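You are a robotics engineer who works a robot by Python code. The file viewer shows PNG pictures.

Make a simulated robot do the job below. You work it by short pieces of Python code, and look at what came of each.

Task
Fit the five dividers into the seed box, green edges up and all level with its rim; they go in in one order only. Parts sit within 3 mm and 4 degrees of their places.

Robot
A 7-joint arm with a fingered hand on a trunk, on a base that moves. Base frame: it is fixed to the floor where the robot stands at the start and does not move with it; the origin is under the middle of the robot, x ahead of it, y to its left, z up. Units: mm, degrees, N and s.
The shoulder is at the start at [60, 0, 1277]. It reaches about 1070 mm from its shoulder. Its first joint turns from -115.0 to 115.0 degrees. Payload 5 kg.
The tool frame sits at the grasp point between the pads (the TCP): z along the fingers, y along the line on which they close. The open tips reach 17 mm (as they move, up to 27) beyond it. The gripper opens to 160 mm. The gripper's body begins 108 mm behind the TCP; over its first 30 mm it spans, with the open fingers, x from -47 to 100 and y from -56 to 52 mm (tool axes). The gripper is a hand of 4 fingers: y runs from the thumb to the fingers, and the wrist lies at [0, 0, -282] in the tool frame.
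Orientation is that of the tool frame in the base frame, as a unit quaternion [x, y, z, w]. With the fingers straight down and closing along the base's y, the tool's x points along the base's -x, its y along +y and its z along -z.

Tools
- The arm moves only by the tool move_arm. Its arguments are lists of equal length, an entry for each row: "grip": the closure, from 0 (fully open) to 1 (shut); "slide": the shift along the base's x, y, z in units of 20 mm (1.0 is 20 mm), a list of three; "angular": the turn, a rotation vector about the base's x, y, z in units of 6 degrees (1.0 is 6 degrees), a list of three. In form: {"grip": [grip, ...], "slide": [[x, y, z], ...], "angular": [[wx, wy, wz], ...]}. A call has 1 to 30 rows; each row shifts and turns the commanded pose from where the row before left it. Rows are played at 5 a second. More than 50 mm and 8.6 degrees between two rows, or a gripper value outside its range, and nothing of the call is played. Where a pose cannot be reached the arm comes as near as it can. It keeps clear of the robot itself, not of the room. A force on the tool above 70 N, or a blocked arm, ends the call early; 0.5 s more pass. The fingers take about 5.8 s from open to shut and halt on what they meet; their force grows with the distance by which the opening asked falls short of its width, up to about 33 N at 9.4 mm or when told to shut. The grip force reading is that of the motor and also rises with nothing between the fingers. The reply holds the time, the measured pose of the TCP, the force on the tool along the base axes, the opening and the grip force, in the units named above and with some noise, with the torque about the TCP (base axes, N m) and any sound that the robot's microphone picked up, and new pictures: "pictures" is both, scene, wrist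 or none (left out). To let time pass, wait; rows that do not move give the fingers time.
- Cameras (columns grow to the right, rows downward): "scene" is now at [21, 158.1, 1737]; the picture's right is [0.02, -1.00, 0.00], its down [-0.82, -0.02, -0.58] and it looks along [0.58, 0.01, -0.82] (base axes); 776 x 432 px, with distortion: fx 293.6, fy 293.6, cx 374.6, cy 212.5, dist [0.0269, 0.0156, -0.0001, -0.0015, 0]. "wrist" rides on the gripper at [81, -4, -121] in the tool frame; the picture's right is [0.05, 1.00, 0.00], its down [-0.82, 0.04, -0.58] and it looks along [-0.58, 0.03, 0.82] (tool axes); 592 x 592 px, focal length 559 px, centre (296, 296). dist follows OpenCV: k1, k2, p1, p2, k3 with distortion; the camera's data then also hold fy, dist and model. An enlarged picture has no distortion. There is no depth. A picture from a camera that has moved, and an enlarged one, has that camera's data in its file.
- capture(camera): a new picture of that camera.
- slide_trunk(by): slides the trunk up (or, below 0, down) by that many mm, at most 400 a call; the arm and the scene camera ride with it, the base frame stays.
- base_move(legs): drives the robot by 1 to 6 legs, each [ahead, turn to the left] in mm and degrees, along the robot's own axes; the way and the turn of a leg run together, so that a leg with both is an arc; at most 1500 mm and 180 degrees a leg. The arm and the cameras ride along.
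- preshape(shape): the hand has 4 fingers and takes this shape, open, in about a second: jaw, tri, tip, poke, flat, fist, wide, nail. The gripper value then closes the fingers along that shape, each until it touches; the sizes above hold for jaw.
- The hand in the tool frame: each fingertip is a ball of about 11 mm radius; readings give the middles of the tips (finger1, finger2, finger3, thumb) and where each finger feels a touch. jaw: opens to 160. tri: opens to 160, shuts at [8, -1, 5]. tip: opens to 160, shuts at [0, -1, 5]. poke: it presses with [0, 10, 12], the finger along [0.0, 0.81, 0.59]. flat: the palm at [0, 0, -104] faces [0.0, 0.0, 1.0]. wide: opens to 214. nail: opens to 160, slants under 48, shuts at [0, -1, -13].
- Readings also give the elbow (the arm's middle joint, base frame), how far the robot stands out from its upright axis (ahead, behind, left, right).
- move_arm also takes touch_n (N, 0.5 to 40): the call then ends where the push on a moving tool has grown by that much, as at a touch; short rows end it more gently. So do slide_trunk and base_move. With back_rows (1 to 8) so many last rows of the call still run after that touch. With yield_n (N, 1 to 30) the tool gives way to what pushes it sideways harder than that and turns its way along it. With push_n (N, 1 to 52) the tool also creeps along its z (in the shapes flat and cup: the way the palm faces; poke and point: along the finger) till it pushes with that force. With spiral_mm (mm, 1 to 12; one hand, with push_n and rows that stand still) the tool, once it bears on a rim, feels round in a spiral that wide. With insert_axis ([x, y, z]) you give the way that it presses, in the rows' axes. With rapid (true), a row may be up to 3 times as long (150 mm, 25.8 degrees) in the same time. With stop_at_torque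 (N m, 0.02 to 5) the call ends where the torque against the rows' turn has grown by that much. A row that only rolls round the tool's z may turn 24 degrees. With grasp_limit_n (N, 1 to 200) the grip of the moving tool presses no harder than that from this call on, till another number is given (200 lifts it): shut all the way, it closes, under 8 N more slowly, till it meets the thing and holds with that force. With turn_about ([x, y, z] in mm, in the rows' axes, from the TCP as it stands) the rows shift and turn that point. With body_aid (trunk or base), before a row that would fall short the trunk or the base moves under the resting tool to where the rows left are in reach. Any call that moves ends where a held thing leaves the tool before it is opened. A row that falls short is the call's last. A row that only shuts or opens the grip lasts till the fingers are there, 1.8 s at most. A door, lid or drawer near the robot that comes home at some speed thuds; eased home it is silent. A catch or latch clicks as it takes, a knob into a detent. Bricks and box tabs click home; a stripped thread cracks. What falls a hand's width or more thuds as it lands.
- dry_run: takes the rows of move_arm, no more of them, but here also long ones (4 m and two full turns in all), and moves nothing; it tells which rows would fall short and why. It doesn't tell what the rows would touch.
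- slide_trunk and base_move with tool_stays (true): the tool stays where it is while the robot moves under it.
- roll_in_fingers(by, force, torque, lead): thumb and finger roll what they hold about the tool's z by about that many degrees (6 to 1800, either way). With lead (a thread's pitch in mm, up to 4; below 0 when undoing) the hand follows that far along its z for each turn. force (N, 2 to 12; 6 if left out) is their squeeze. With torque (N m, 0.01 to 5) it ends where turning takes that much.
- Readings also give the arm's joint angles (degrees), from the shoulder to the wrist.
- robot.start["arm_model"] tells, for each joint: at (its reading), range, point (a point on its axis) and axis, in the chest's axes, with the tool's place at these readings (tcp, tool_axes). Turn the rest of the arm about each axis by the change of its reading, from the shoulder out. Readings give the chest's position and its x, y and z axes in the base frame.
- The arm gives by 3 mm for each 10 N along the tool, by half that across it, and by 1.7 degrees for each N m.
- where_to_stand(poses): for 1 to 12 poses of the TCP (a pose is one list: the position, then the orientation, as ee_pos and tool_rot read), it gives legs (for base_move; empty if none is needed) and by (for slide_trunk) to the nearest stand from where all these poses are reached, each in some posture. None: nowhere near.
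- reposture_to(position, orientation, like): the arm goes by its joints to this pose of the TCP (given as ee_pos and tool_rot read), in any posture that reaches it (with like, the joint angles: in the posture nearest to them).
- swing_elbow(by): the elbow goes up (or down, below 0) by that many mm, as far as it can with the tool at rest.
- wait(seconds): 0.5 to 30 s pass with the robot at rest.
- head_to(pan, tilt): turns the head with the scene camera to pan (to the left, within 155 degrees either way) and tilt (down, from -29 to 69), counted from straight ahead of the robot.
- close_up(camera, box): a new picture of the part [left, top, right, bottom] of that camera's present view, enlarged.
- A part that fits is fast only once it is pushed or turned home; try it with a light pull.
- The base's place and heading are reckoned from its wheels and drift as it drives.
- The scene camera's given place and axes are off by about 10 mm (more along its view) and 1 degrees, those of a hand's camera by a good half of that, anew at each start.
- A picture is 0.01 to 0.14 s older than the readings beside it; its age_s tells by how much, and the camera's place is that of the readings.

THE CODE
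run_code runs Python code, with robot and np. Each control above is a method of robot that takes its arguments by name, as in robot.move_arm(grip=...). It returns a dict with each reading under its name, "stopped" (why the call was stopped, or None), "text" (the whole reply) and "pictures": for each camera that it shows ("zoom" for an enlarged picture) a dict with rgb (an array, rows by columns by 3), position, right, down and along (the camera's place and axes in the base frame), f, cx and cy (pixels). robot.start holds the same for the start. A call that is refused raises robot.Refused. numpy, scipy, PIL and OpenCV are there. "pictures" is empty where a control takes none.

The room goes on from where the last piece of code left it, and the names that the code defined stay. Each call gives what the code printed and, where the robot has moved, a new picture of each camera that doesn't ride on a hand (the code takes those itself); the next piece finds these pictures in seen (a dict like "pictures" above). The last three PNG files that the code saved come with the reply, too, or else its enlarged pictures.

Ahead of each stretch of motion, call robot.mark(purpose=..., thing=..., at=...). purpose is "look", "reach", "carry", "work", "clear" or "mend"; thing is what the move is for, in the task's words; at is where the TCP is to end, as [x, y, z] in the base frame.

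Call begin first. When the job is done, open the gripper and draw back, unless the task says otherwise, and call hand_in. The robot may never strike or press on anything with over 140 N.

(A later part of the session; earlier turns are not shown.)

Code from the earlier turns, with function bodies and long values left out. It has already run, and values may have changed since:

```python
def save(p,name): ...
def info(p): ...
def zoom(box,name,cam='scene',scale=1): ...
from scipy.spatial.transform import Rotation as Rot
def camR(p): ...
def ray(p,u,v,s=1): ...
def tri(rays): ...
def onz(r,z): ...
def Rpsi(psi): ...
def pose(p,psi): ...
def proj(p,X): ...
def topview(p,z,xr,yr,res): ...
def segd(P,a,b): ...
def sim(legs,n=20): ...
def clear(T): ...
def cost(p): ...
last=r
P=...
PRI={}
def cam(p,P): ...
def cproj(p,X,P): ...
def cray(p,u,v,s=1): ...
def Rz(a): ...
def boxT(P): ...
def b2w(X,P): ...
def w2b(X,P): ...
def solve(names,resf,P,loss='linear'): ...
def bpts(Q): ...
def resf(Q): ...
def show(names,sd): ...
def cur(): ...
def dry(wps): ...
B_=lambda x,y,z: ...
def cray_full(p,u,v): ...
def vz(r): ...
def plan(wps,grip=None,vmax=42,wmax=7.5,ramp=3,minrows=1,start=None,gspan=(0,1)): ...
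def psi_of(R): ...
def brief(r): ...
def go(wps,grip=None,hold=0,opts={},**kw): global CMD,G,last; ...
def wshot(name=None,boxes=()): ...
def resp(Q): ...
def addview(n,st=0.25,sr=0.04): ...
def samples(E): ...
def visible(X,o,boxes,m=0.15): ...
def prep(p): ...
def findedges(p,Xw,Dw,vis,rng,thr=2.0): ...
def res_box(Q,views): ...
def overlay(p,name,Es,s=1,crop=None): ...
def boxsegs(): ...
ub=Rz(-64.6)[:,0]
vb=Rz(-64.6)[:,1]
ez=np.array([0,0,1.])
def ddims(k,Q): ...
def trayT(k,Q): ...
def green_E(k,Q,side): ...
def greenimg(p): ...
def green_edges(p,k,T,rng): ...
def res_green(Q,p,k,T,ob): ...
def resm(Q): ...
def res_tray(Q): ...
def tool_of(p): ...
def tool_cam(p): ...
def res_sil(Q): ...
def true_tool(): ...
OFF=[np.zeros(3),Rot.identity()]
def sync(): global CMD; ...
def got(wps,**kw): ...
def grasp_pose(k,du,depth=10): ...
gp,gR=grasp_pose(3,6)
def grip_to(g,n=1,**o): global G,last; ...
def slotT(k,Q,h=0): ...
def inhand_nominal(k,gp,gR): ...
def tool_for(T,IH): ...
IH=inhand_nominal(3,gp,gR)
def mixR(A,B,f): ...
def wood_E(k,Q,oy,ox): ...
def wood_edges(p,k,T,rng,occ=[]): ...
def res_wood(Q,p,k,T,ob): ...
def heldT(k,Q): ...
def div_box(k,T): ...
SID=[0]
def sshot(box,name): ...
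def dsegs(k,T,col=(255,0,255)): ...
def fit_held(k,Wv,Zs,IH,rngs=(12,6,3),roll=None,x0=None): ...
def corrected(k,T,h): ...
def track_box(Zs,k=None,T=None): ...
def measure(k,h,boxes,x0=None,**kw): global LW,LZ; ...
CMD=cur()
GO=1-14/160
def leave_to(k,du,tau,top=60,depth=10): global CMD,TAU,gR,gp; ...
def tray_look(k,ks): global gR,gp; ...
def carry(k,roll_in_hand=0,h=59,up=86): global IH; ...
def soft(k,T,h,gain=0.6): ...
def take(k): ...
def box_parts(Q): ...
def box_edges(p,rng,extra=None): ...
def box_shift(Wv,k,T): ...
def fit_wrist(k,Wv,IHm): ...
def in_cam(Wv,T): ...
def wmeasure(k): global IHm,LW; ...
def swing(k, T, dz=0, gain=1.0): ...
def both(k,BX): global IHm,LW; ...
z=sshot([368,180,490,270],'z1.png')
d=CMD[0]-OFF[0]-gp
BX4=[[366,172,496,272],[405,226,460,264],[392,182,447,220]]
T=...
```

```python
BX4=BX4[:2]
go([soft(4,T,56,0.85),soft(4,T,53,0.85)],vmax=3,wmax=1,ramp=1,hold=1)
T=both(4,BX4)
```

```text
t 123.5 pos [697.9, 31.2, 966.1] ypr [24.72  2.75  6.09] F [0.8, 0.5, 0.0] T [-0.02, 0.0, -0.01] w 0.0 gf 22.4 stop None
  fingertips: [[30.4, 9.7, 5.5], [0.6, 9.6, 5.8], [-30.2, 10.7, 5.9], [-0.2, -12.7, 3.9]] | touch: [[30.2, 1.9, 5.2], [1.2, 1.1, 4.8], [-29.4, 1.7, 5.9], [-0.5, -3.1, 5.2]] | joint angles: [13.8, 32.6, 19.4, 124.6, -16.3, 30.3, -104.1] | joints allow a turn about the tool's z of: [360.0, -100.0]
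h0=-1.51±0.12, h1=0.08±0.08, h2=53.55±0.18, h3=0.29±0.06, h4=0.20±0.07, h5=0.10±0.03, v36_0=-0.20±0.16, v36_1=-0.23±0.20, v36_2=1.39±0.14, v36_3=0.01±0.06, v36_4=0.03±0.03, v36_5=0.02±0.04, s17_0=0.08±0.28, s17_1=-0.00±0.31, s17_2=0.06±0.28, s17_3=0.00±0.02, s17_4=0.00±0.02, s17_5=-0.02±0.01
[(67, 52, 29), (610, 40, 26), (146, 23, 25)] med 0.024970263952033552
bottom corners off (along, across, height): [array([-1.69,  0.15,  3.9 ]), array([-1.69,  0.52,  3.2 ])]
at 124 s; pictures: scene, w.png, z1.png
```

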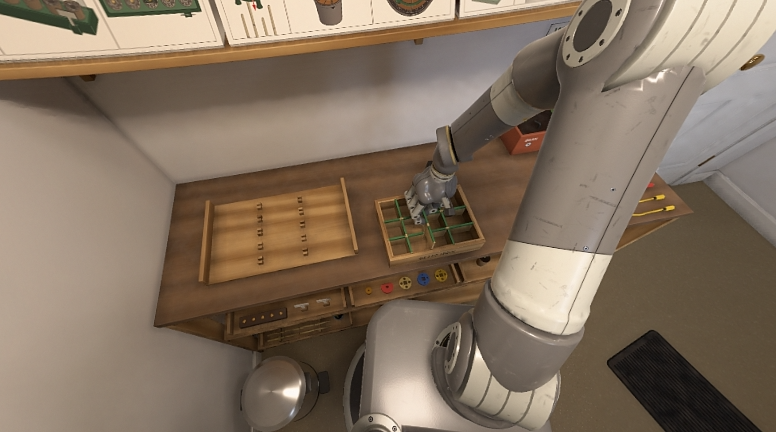

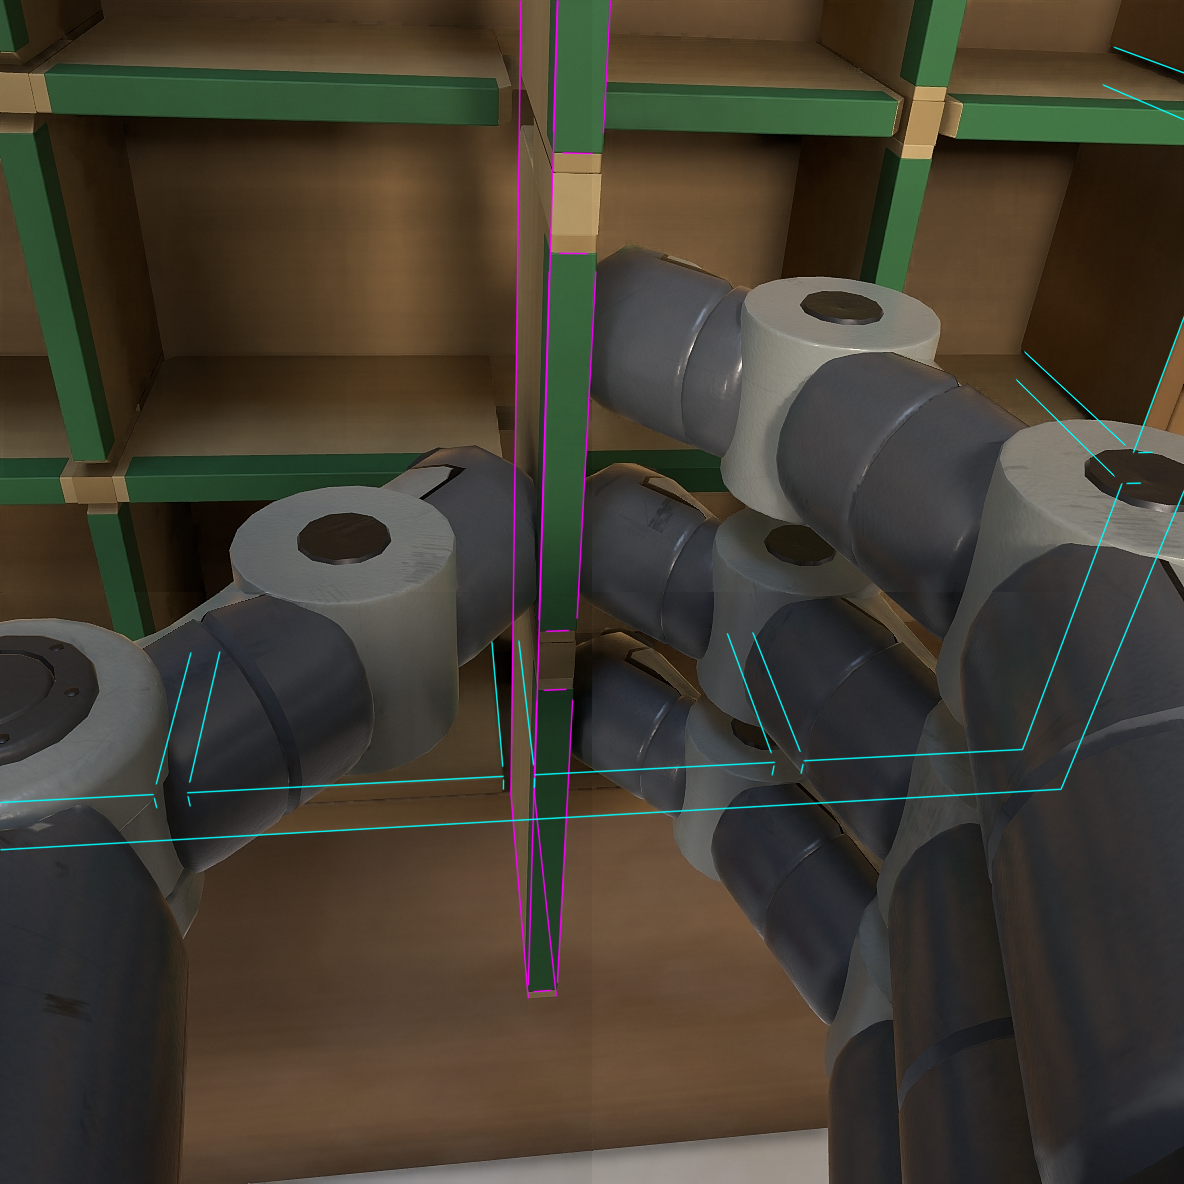

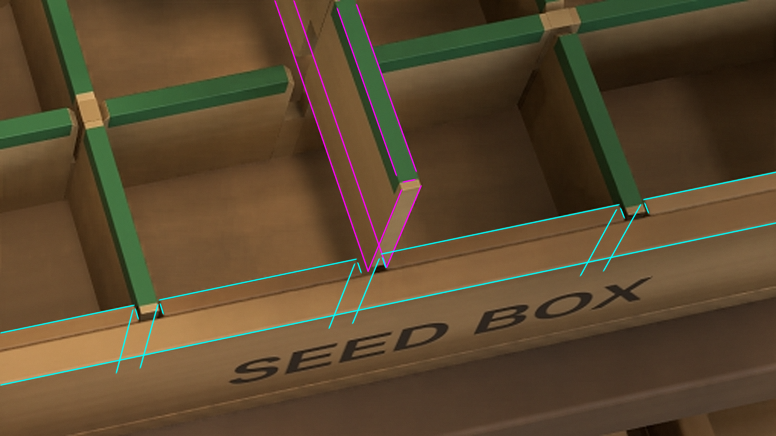

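```python
go([soft(4,T,51.3,0.6),soft(4,T,47.5,0.6)],vmax=1.7,wmax=0.5,ramp=0,hold=2)
T=both(4,BX4)
```

```text
t 124.8 pos [699.3, 31.5, 958.8] ypr [24.75  2.19  6.21] F [0.6, 0.0, -0.1] T [-0.03, -0.01, 0.0] w 0.0 gf 21.5 stop None
  mean force: [0.09, 0.26, -0.33] | fingertips: [[30.4, 9.7, 5.5], [0.6, 9.6, 5.8], [-30.2, 10.7, 5.9], [-0.2, -12.7, 3.9]] | touch: [[29.6, 1.8, 5.0], [0.4, 1.9, 5.4], [-29.4, 2.5, 5.9], [0.3, -3.2, 5.0]] | joint angles: [13.6, 33.5, 19.0, 124.7, -16.4, 28.6, -103.5] | joints allow a turn about the tool's z of: [360.0, -100.0]
h0=-0.40±0.14, h1=-0.88±0.08, h2=45.77±0.23, h3=0.25±0.07, h4=-0.31±0.08, h5=0.03±0.05, v37_0=-0.39±0.16, v37_1=-1.35±0.20, v37_2=0.78±0.19, v37_3=-0.08±0.06, v37_4=0.08±0.04, v37_5=-0.03±0.06, s18_0=0.03±0.28, s18_1=0.06±0.31, s18_2=0.05±0.28, s18_3=-0.00±0.02, s18_4=0.00±0.02, s18_5=-0.02±0.01
[(58, 52, 29), (610, 39, 26), (146, 26, 25)] med 0.06625211299058267
bottom corners off (along, across, height): [array([-0.13, -0.72, -4.77]), array([-0.14, -0.61, -3.7 ])]
at 125 s; pictures: scene, w.png, z1.png
```

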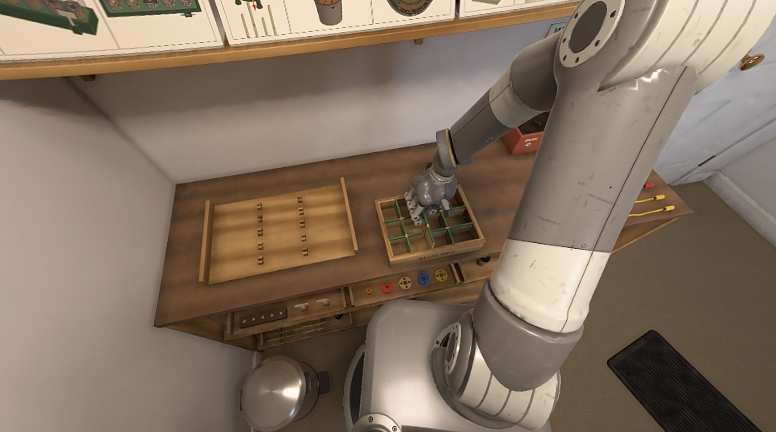

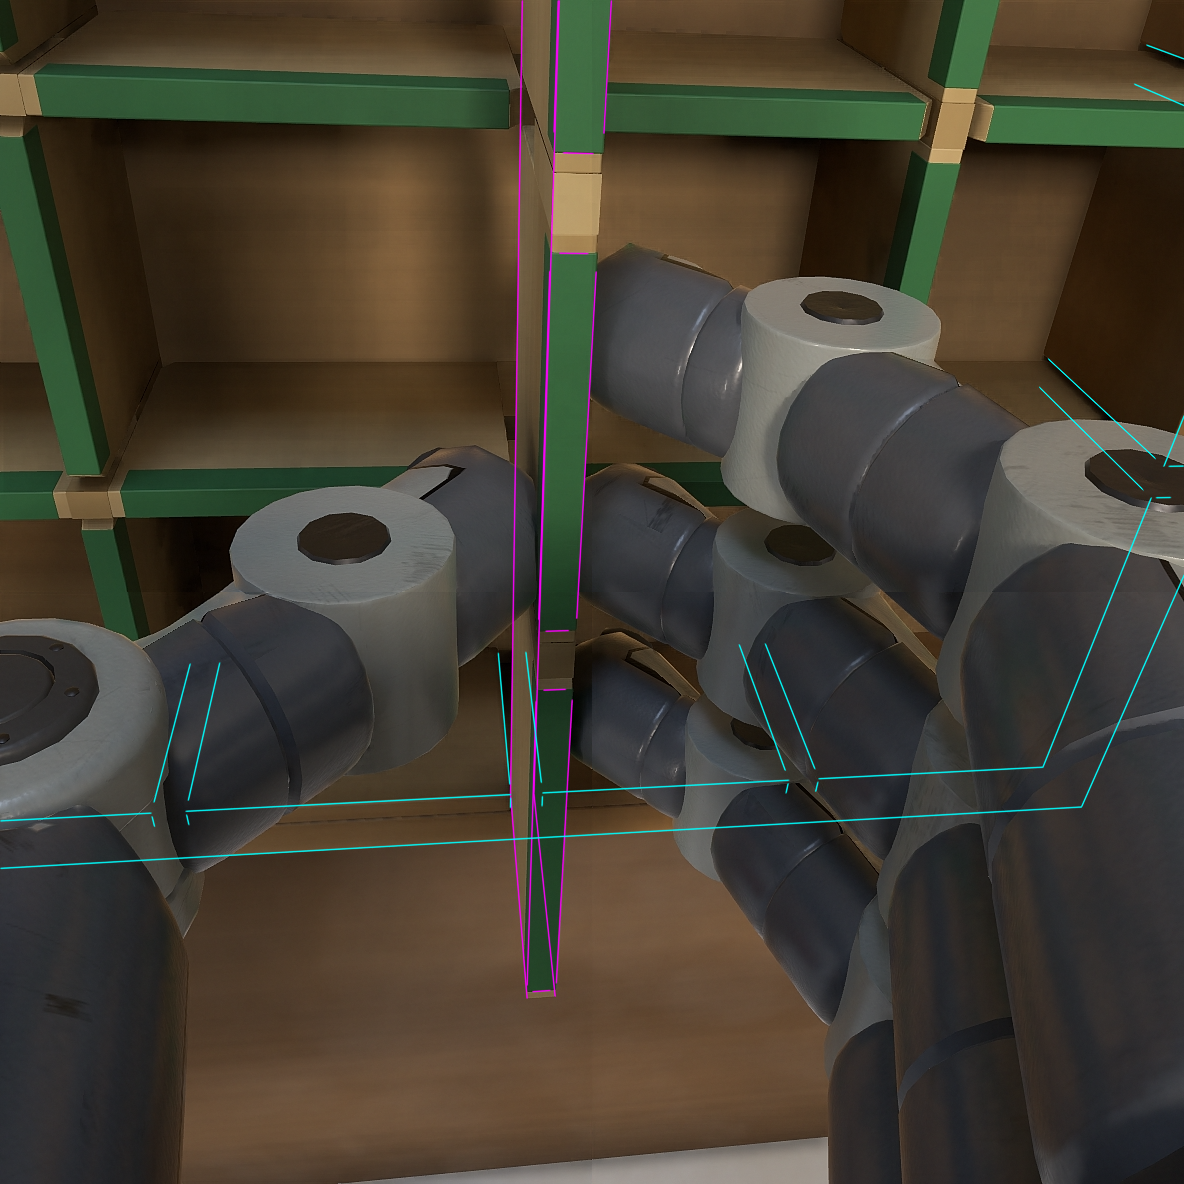

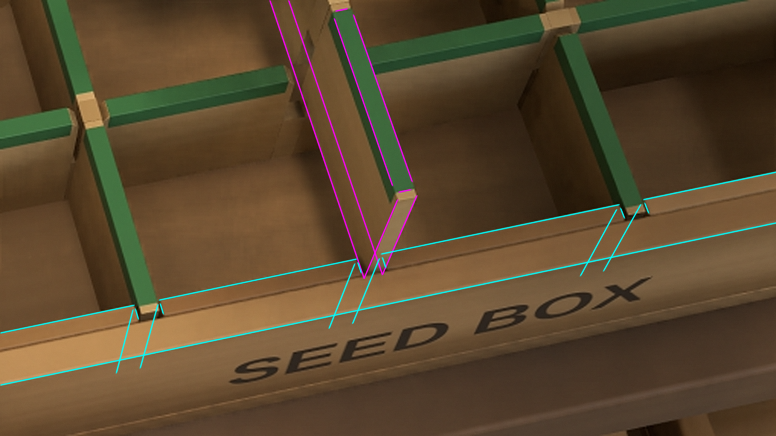

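```python
go([soft(4,T,40,0.5),soft(4,T,-1.5,0.5)],vmax=3.5,wmax=0.8,ramp=2,opts=dict(touch_n=6))
T=both(4,BX4)
```

```text
t 128.5 pos [698.6, 32.8, 913.0] ypr [24.41  2.31  6.31] F [-2.7, -0.3, 4.0] T [0.01, -0.05, -0.08] w 0.0 gf 21.9 stop None
  fingertips: [[30.4, 9.7, 5.5], [0.6, 9.6, 5.8], [-30.2, 10.7, 5.9], [-0.2, -12.7, 3.9]] | touch: [[30.3, 1.5, 4.9], [0.1, 1.9, 5.5], [-30.1, 1.6, 5.3], [-2.2, -5.1, 3.9]] | joint angles: [11.1, 39.7, 16.2, 123.6, -17.1, 22.4, -100.1] | joints allow a turn about the tool's z of: [360.0, -110.0]
h0=-0.29±0.22, h1=0.32±0.15, h2=1.18±0.35, h3=0.07±0.08, h4=-0.38±0.13, h5=-0.06±0.08, v38_0=-0.02±0.15, v38_1=-1.19±0.23, v38_2=1.15±0.46, v38_3=-0.13±0.08, v38_4=0.01±0.10, v38_5=-0.05±0.08, s19_0=0.00±0.27, s19_1=0.07±0.31, s19_2=0.13±0.28, s19_3=-0.00±0.02, s19_4=0.01±0.02, s19_5=-0.02±0.01
[(66, 54, 24), (631, 41, 7), (144, 30, 6)] med 0.05403973672692151
bottom corners off (along, across, height): [array([  0.05,   0.5 , -49.49]), array([  0.04,   0.27, -48.14])]
at 128 s; pictures: scene, w.png, z1.png
```

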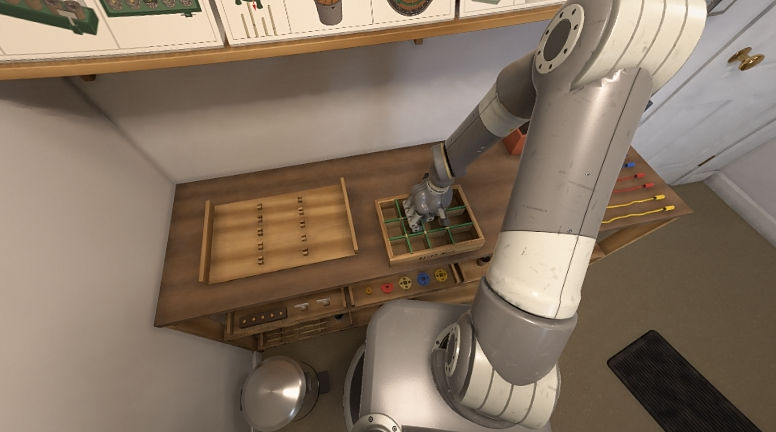

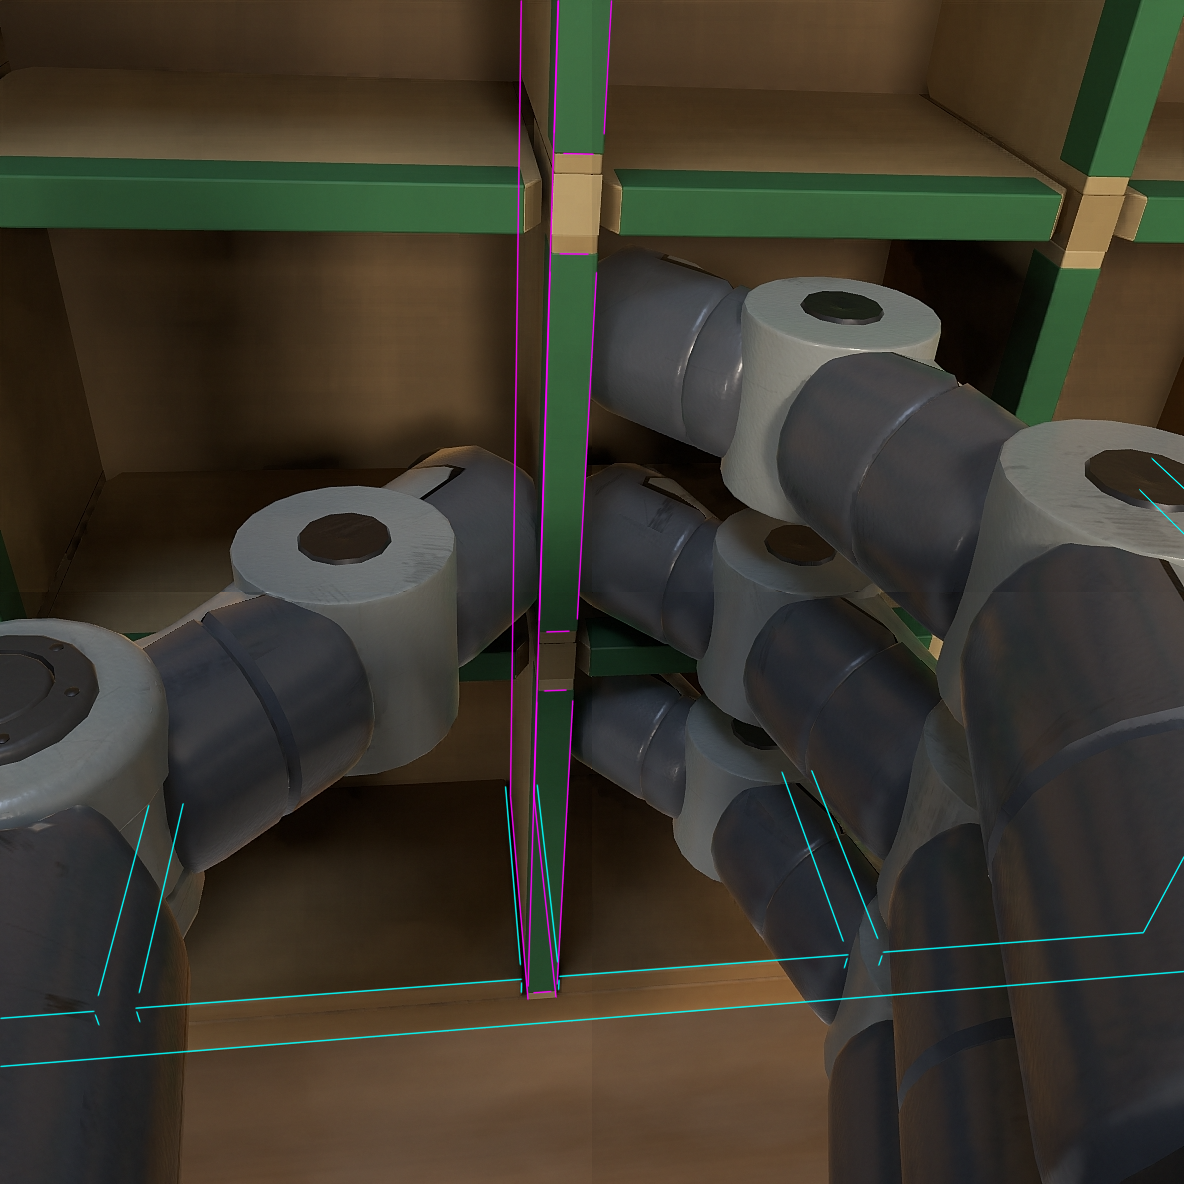

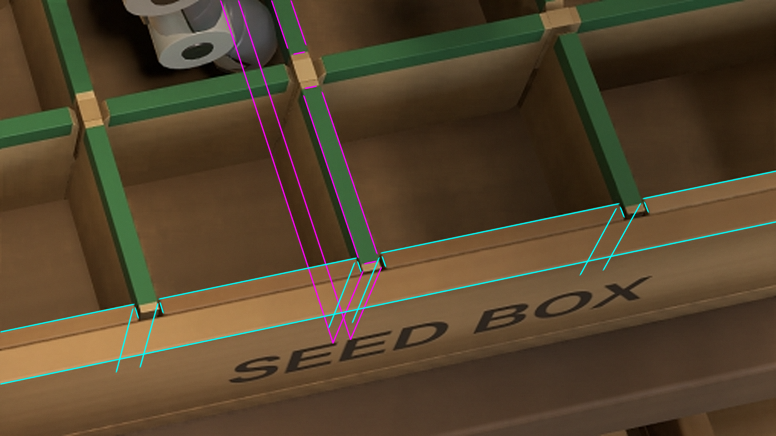

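```python
robot.mark(purpose="clear",thing="fifth divider in the seed box",at=[690,-170,1090])
grip_to(GO)
go([(CMD[0]-0.9*vb+0.5*ez,CMD[1])],ramp=0,hold=2)
Wv=wshot('w.png')
```

```text
t 130.2 pos [698.1, 32.9, 912.9] ypr [24.52  2.31  6.31] F [-2.8, -0.5, 0.1] T [0.02, 0.02, -0.05] w 16.9 gf 0.0 stop None
  mean force: [-1.72, -0.38, 0.42] | fingertips: [[29.7, 17.3, 7.0], [0.0, 16.8, 6.4], [-30.5, 16.6, 7.6], [0.8, -22.1, 4.4]] | touch: [-, -, -, [-11.1, -25.1, -2.3]] | joint angles: [11.2, 39.7, 16.3, 123.6, -17.2, 22.4, -100.2] | joints allow a turn about the tool's z of: [360.0, -110.0]
t 130.9 pos [698.6, 29.6, 912.0] ypr [24.39  2.17  6.22] F [-1.8, -1.2, 2.4] T [-0.01, -0.07, -0.04] w 13.9 gf 0.0 stop None
  mean force: [-2.81, -1.31, 1.97] | fingertips: [[29.7, 17.3, 7.0], [0.0, 16.8, 6.4], [-30.5, 16.6, 7.6], [-0.2, -21.3, 4.3]] | touch: [-, -, -, [-11.7, -22.8, 1.8]] | joint angles: [11.2, 39.8, 16.2, 123.6, -17.2, 22.4, -100.1] | joints allow a turn about the tool's z of: [360.0, -110.0]
at 131 s; pictures: scene, w.png
```

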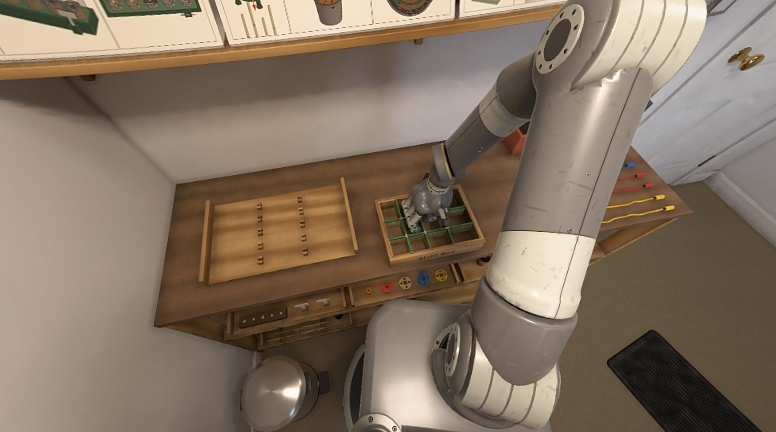

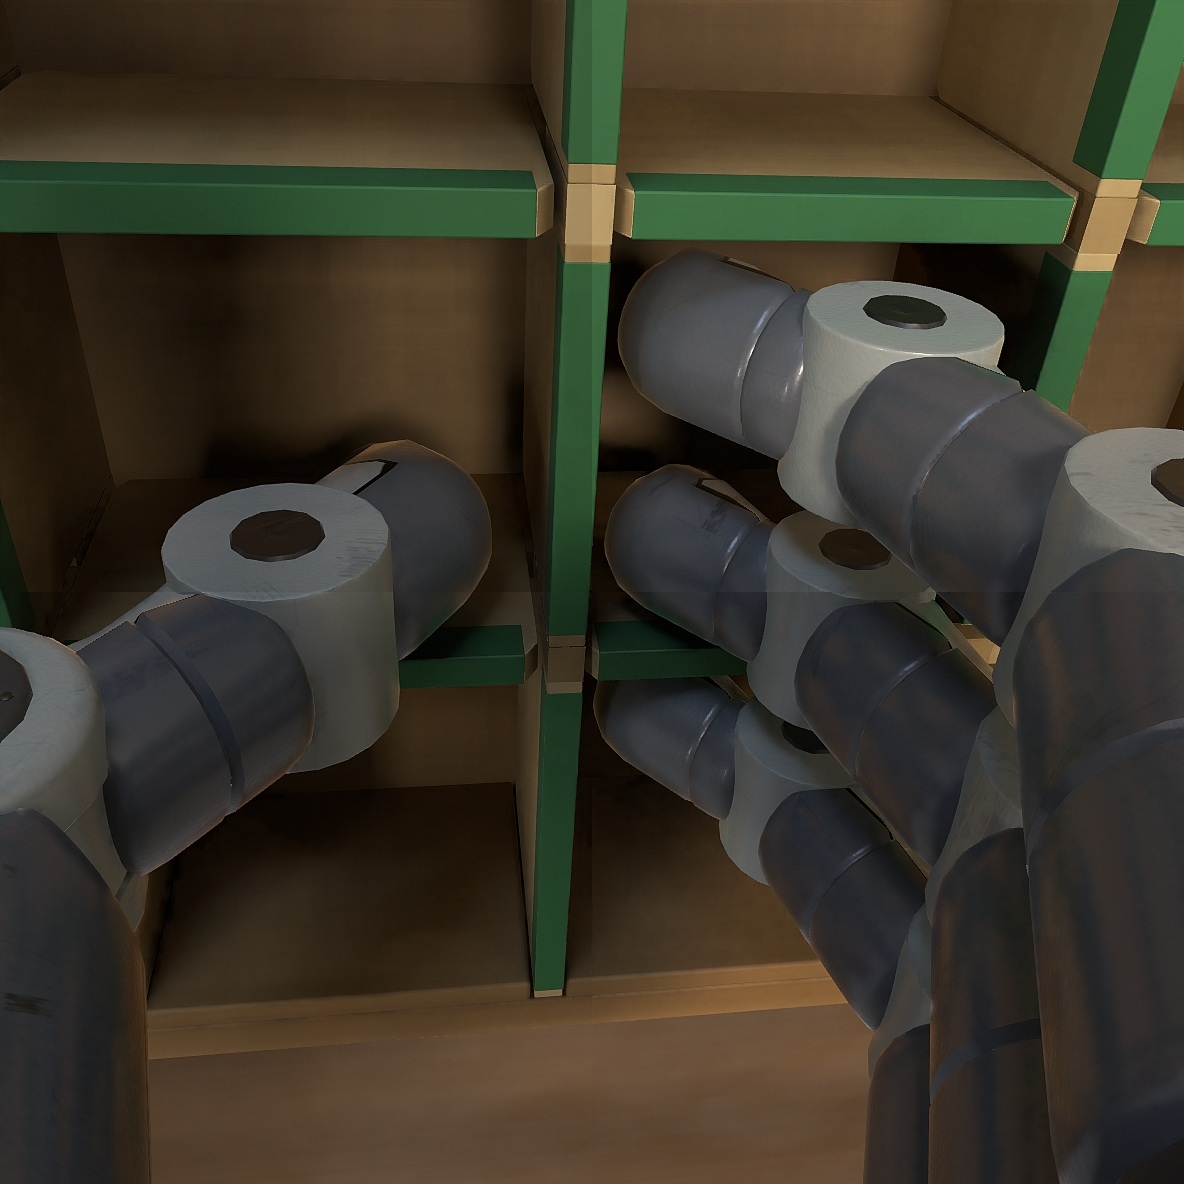

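```python
p,R=CMD
go([(p-1.5*vb+0.5*ez,R),(p-1.5*vb+22*ez,R)],vmax=4,ramp=2,opts=dict(touch_n=7))
Wv=wshot('w.png')
```

```text
t 132.8 pos [696.0, 31.2, 935.9] ypr [24.51  2.62  6.12] F [-0.5, 1.1, -0.1] T [0.0, 0.0, 0.04] w 13.2 gf 0.2 stop None
  fingertips: [[29.7, 17.3, 7.0], [0.0, 16.8, 6.4], [-30.5, 16.6, 7.6], [-0.6, -20.2, 4.6]] | joint angles: [12.3, 36.7, 17.8, 124.2, -17.2, 25.7, -101.3] | joints allow a turn about the tool's z of: [360.0, -100.0]
at 133 s; pictures: scene, w.png
```

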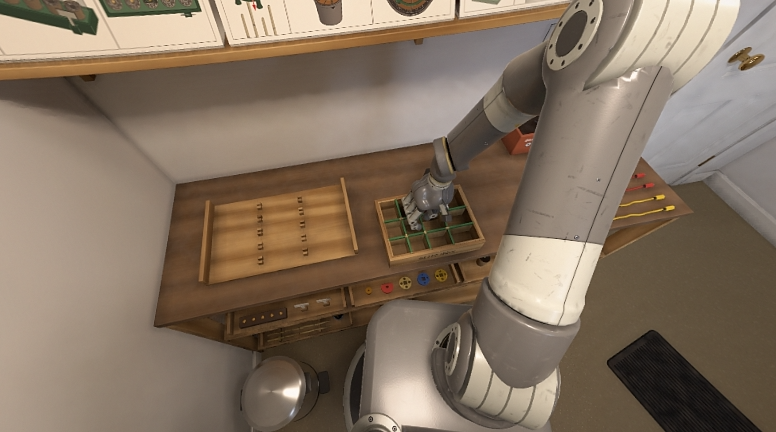

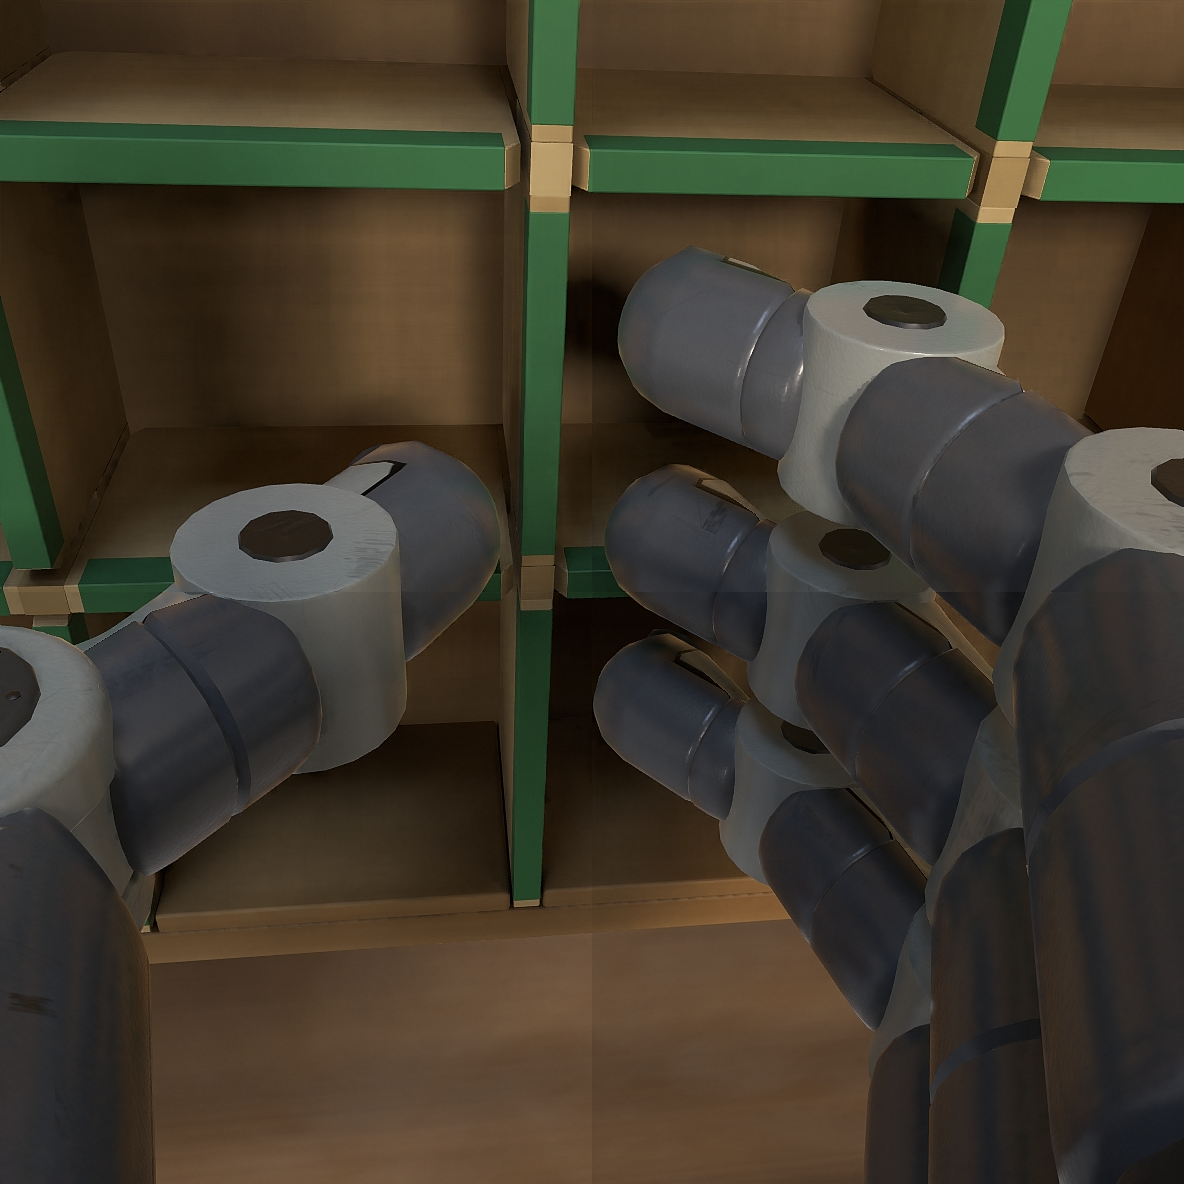

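```python
p,R=CMD
robot.mark(purpose="clear",thing="seed box",at=[650,-190,1140])
go([(p+45*ez,R),([650,-190,1140],32)],grip=0.0,vmax=24,gspan=(0.2,1))
print(last['grip_width'])
if last['grip_width']<150: grip_to(0.0)
Wf=wshot('w.png');SID[0]+=1;PLACED=[1,2,3,4,5]
Zf=[sshot([368,180,490,270],'z1.png')]+[sshot(b,None) for b in([372,182,432,226],[422,180,482,224],[378,222,438,266],[428,216,488,260])]
track_box(Zf[:1]);nm=addview(Wf['id'],1.5,0.15)+addview(Zf[0]['id'],0.5,0.03)
for rng in(8,5,3,2):
    for q in[Wf]+Zf: q['occ']=[div_box(j,slotT(j,P,-1)) for j in PLACED];box_edges(q,rng if q is Wf else 2)
    solve(nm,lambda Q:res_box(Q,[Wf]+Zf),P,loss=1.0)
print(len(Wf['be']),np.median(abs(res_box(P,[Wf]))))
hn=['h0','h1','h2','h4','h5']
for k in(3,5,1,2,4):
    for i in range(6): P[f'h{i}']=0.;PRI[f'h{i}']=(0,5)
    for rng in(6,3):
        ob=[(q,green_edges(q,k,heldT(k,P),rng)) for q in[Wf]+Zf]
        sd=solve(hn,lambda Q:np.concatenate([res_green(Q,q,k,heldT(k,Q),g) for q,g in ob]),P,loss=1.0)
    print(k,len(ob[0][1][1]),end=' ');show(hn,sd)
zz=sshot([225,340,365,432],'z2.png')
```

```text
t 136.7 pos [650.6, -189.7, 1136.1] ypr [32.27 -0.09  0.5 ] F [-0.3, -0.4, 0.6] T [0.0, 0.01, -0.03] w 158.4 gf 0.0 stop None
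  fingertips: [[30.6, 88.5, 7.8], [0.6, 89.3, 6.4], [-30.2, 89.1, 7.0], [-0.4, -90.2, 4.1]] | joint angles: [41.5, 4.1, 17.5, 129.4, -15.5, 54.6, -152.1] | joints allow a turn about the tool's z of: [320.0, -20.0]
158.4
box 700.40 8.23 -65.08 0.019968946534012648
477 0.2466735715351505
3 84 h0=0.41±0.06, h1=-0.34±0.03, h2=0.43±0.08, h4=0.05±0.06, h5=-0.10±0.03
5 70 h0=-0.07±0.05, h1=0.08±0.08, h2=0.79±0.16, h4=0.21±0.10, h5=0.03±0.05
1 9 h0=0.67±0.16, h1=-0.47±0.07, h2=0.70±0.30, h4=0.15±0.11, h5=-0.16±0.06
2 84 h0=0.12±0.05, h1=0.52±0.08, h2=0.68±0.13, h4=0.11±0.10, h5=0.06±0.06
4 84 h0=0.19±0.06, h1=0.38±0.03, h2=0.52±0.07, h4=0.07±0.06, h5=-0.20±0.03
at 137 s; pictures: scene, w.png, z1.png, z2.png
```

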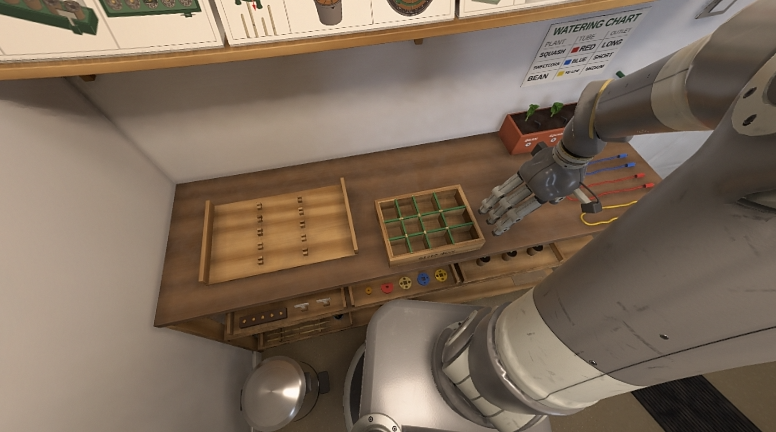

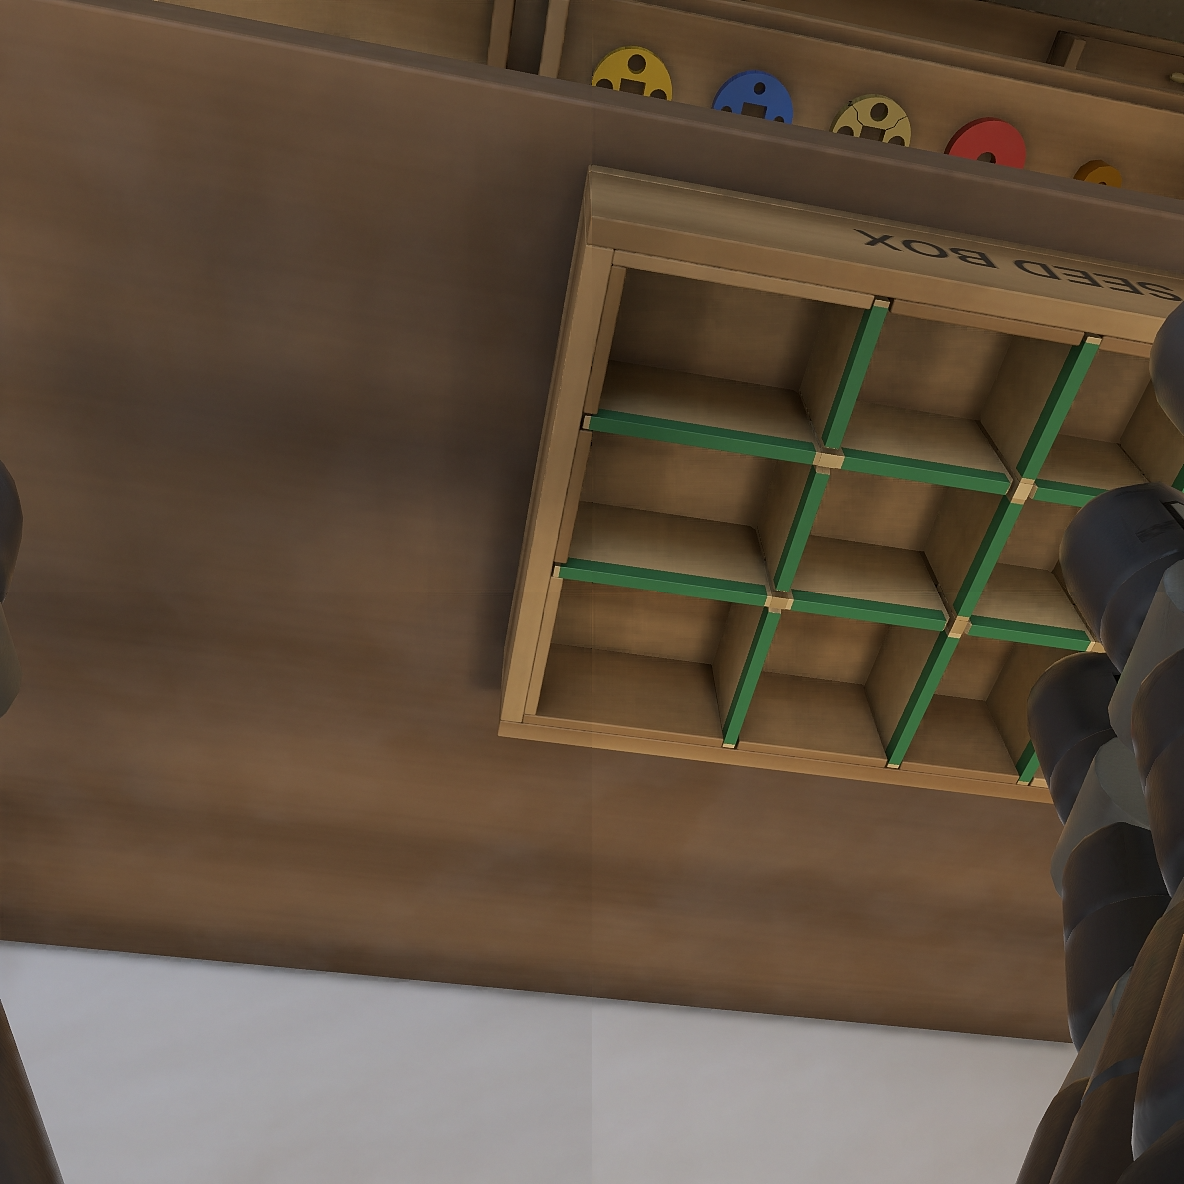

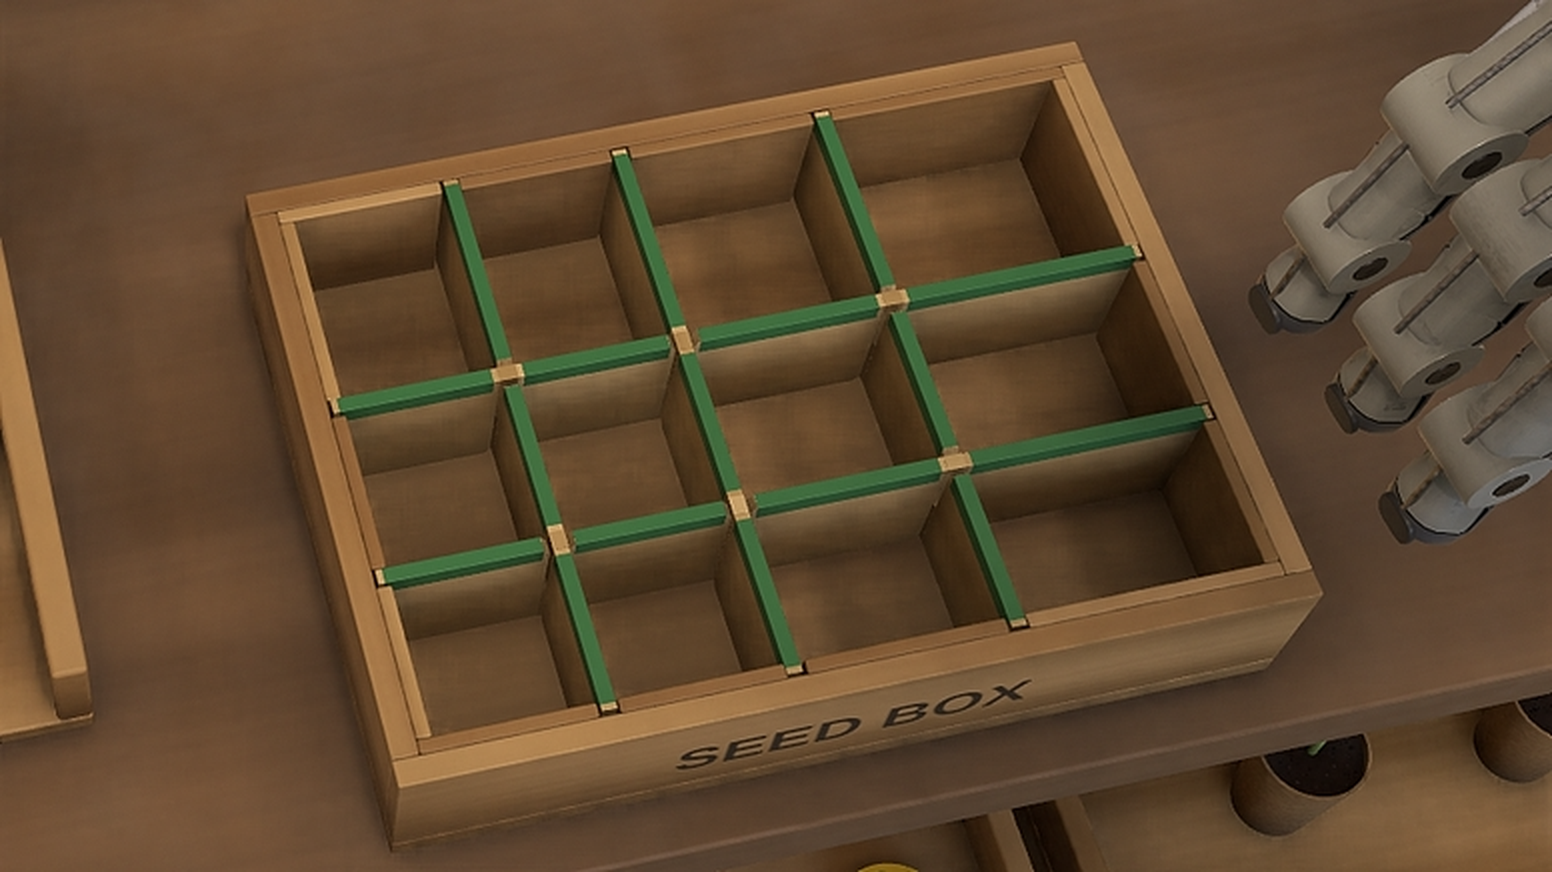

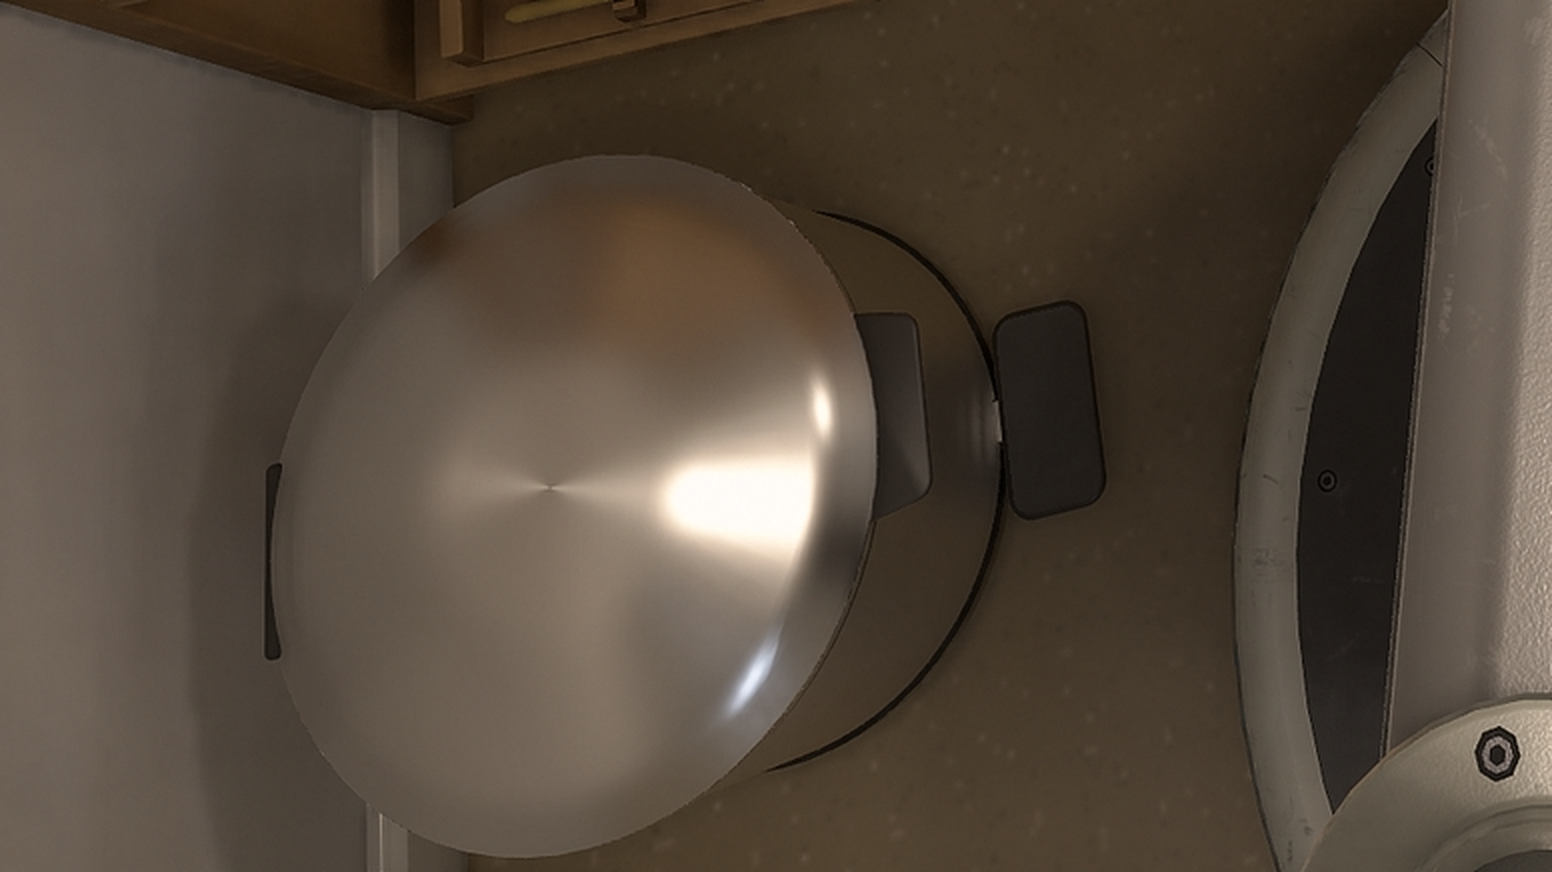

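Request:
hand_in()

```text
Handed in.
```

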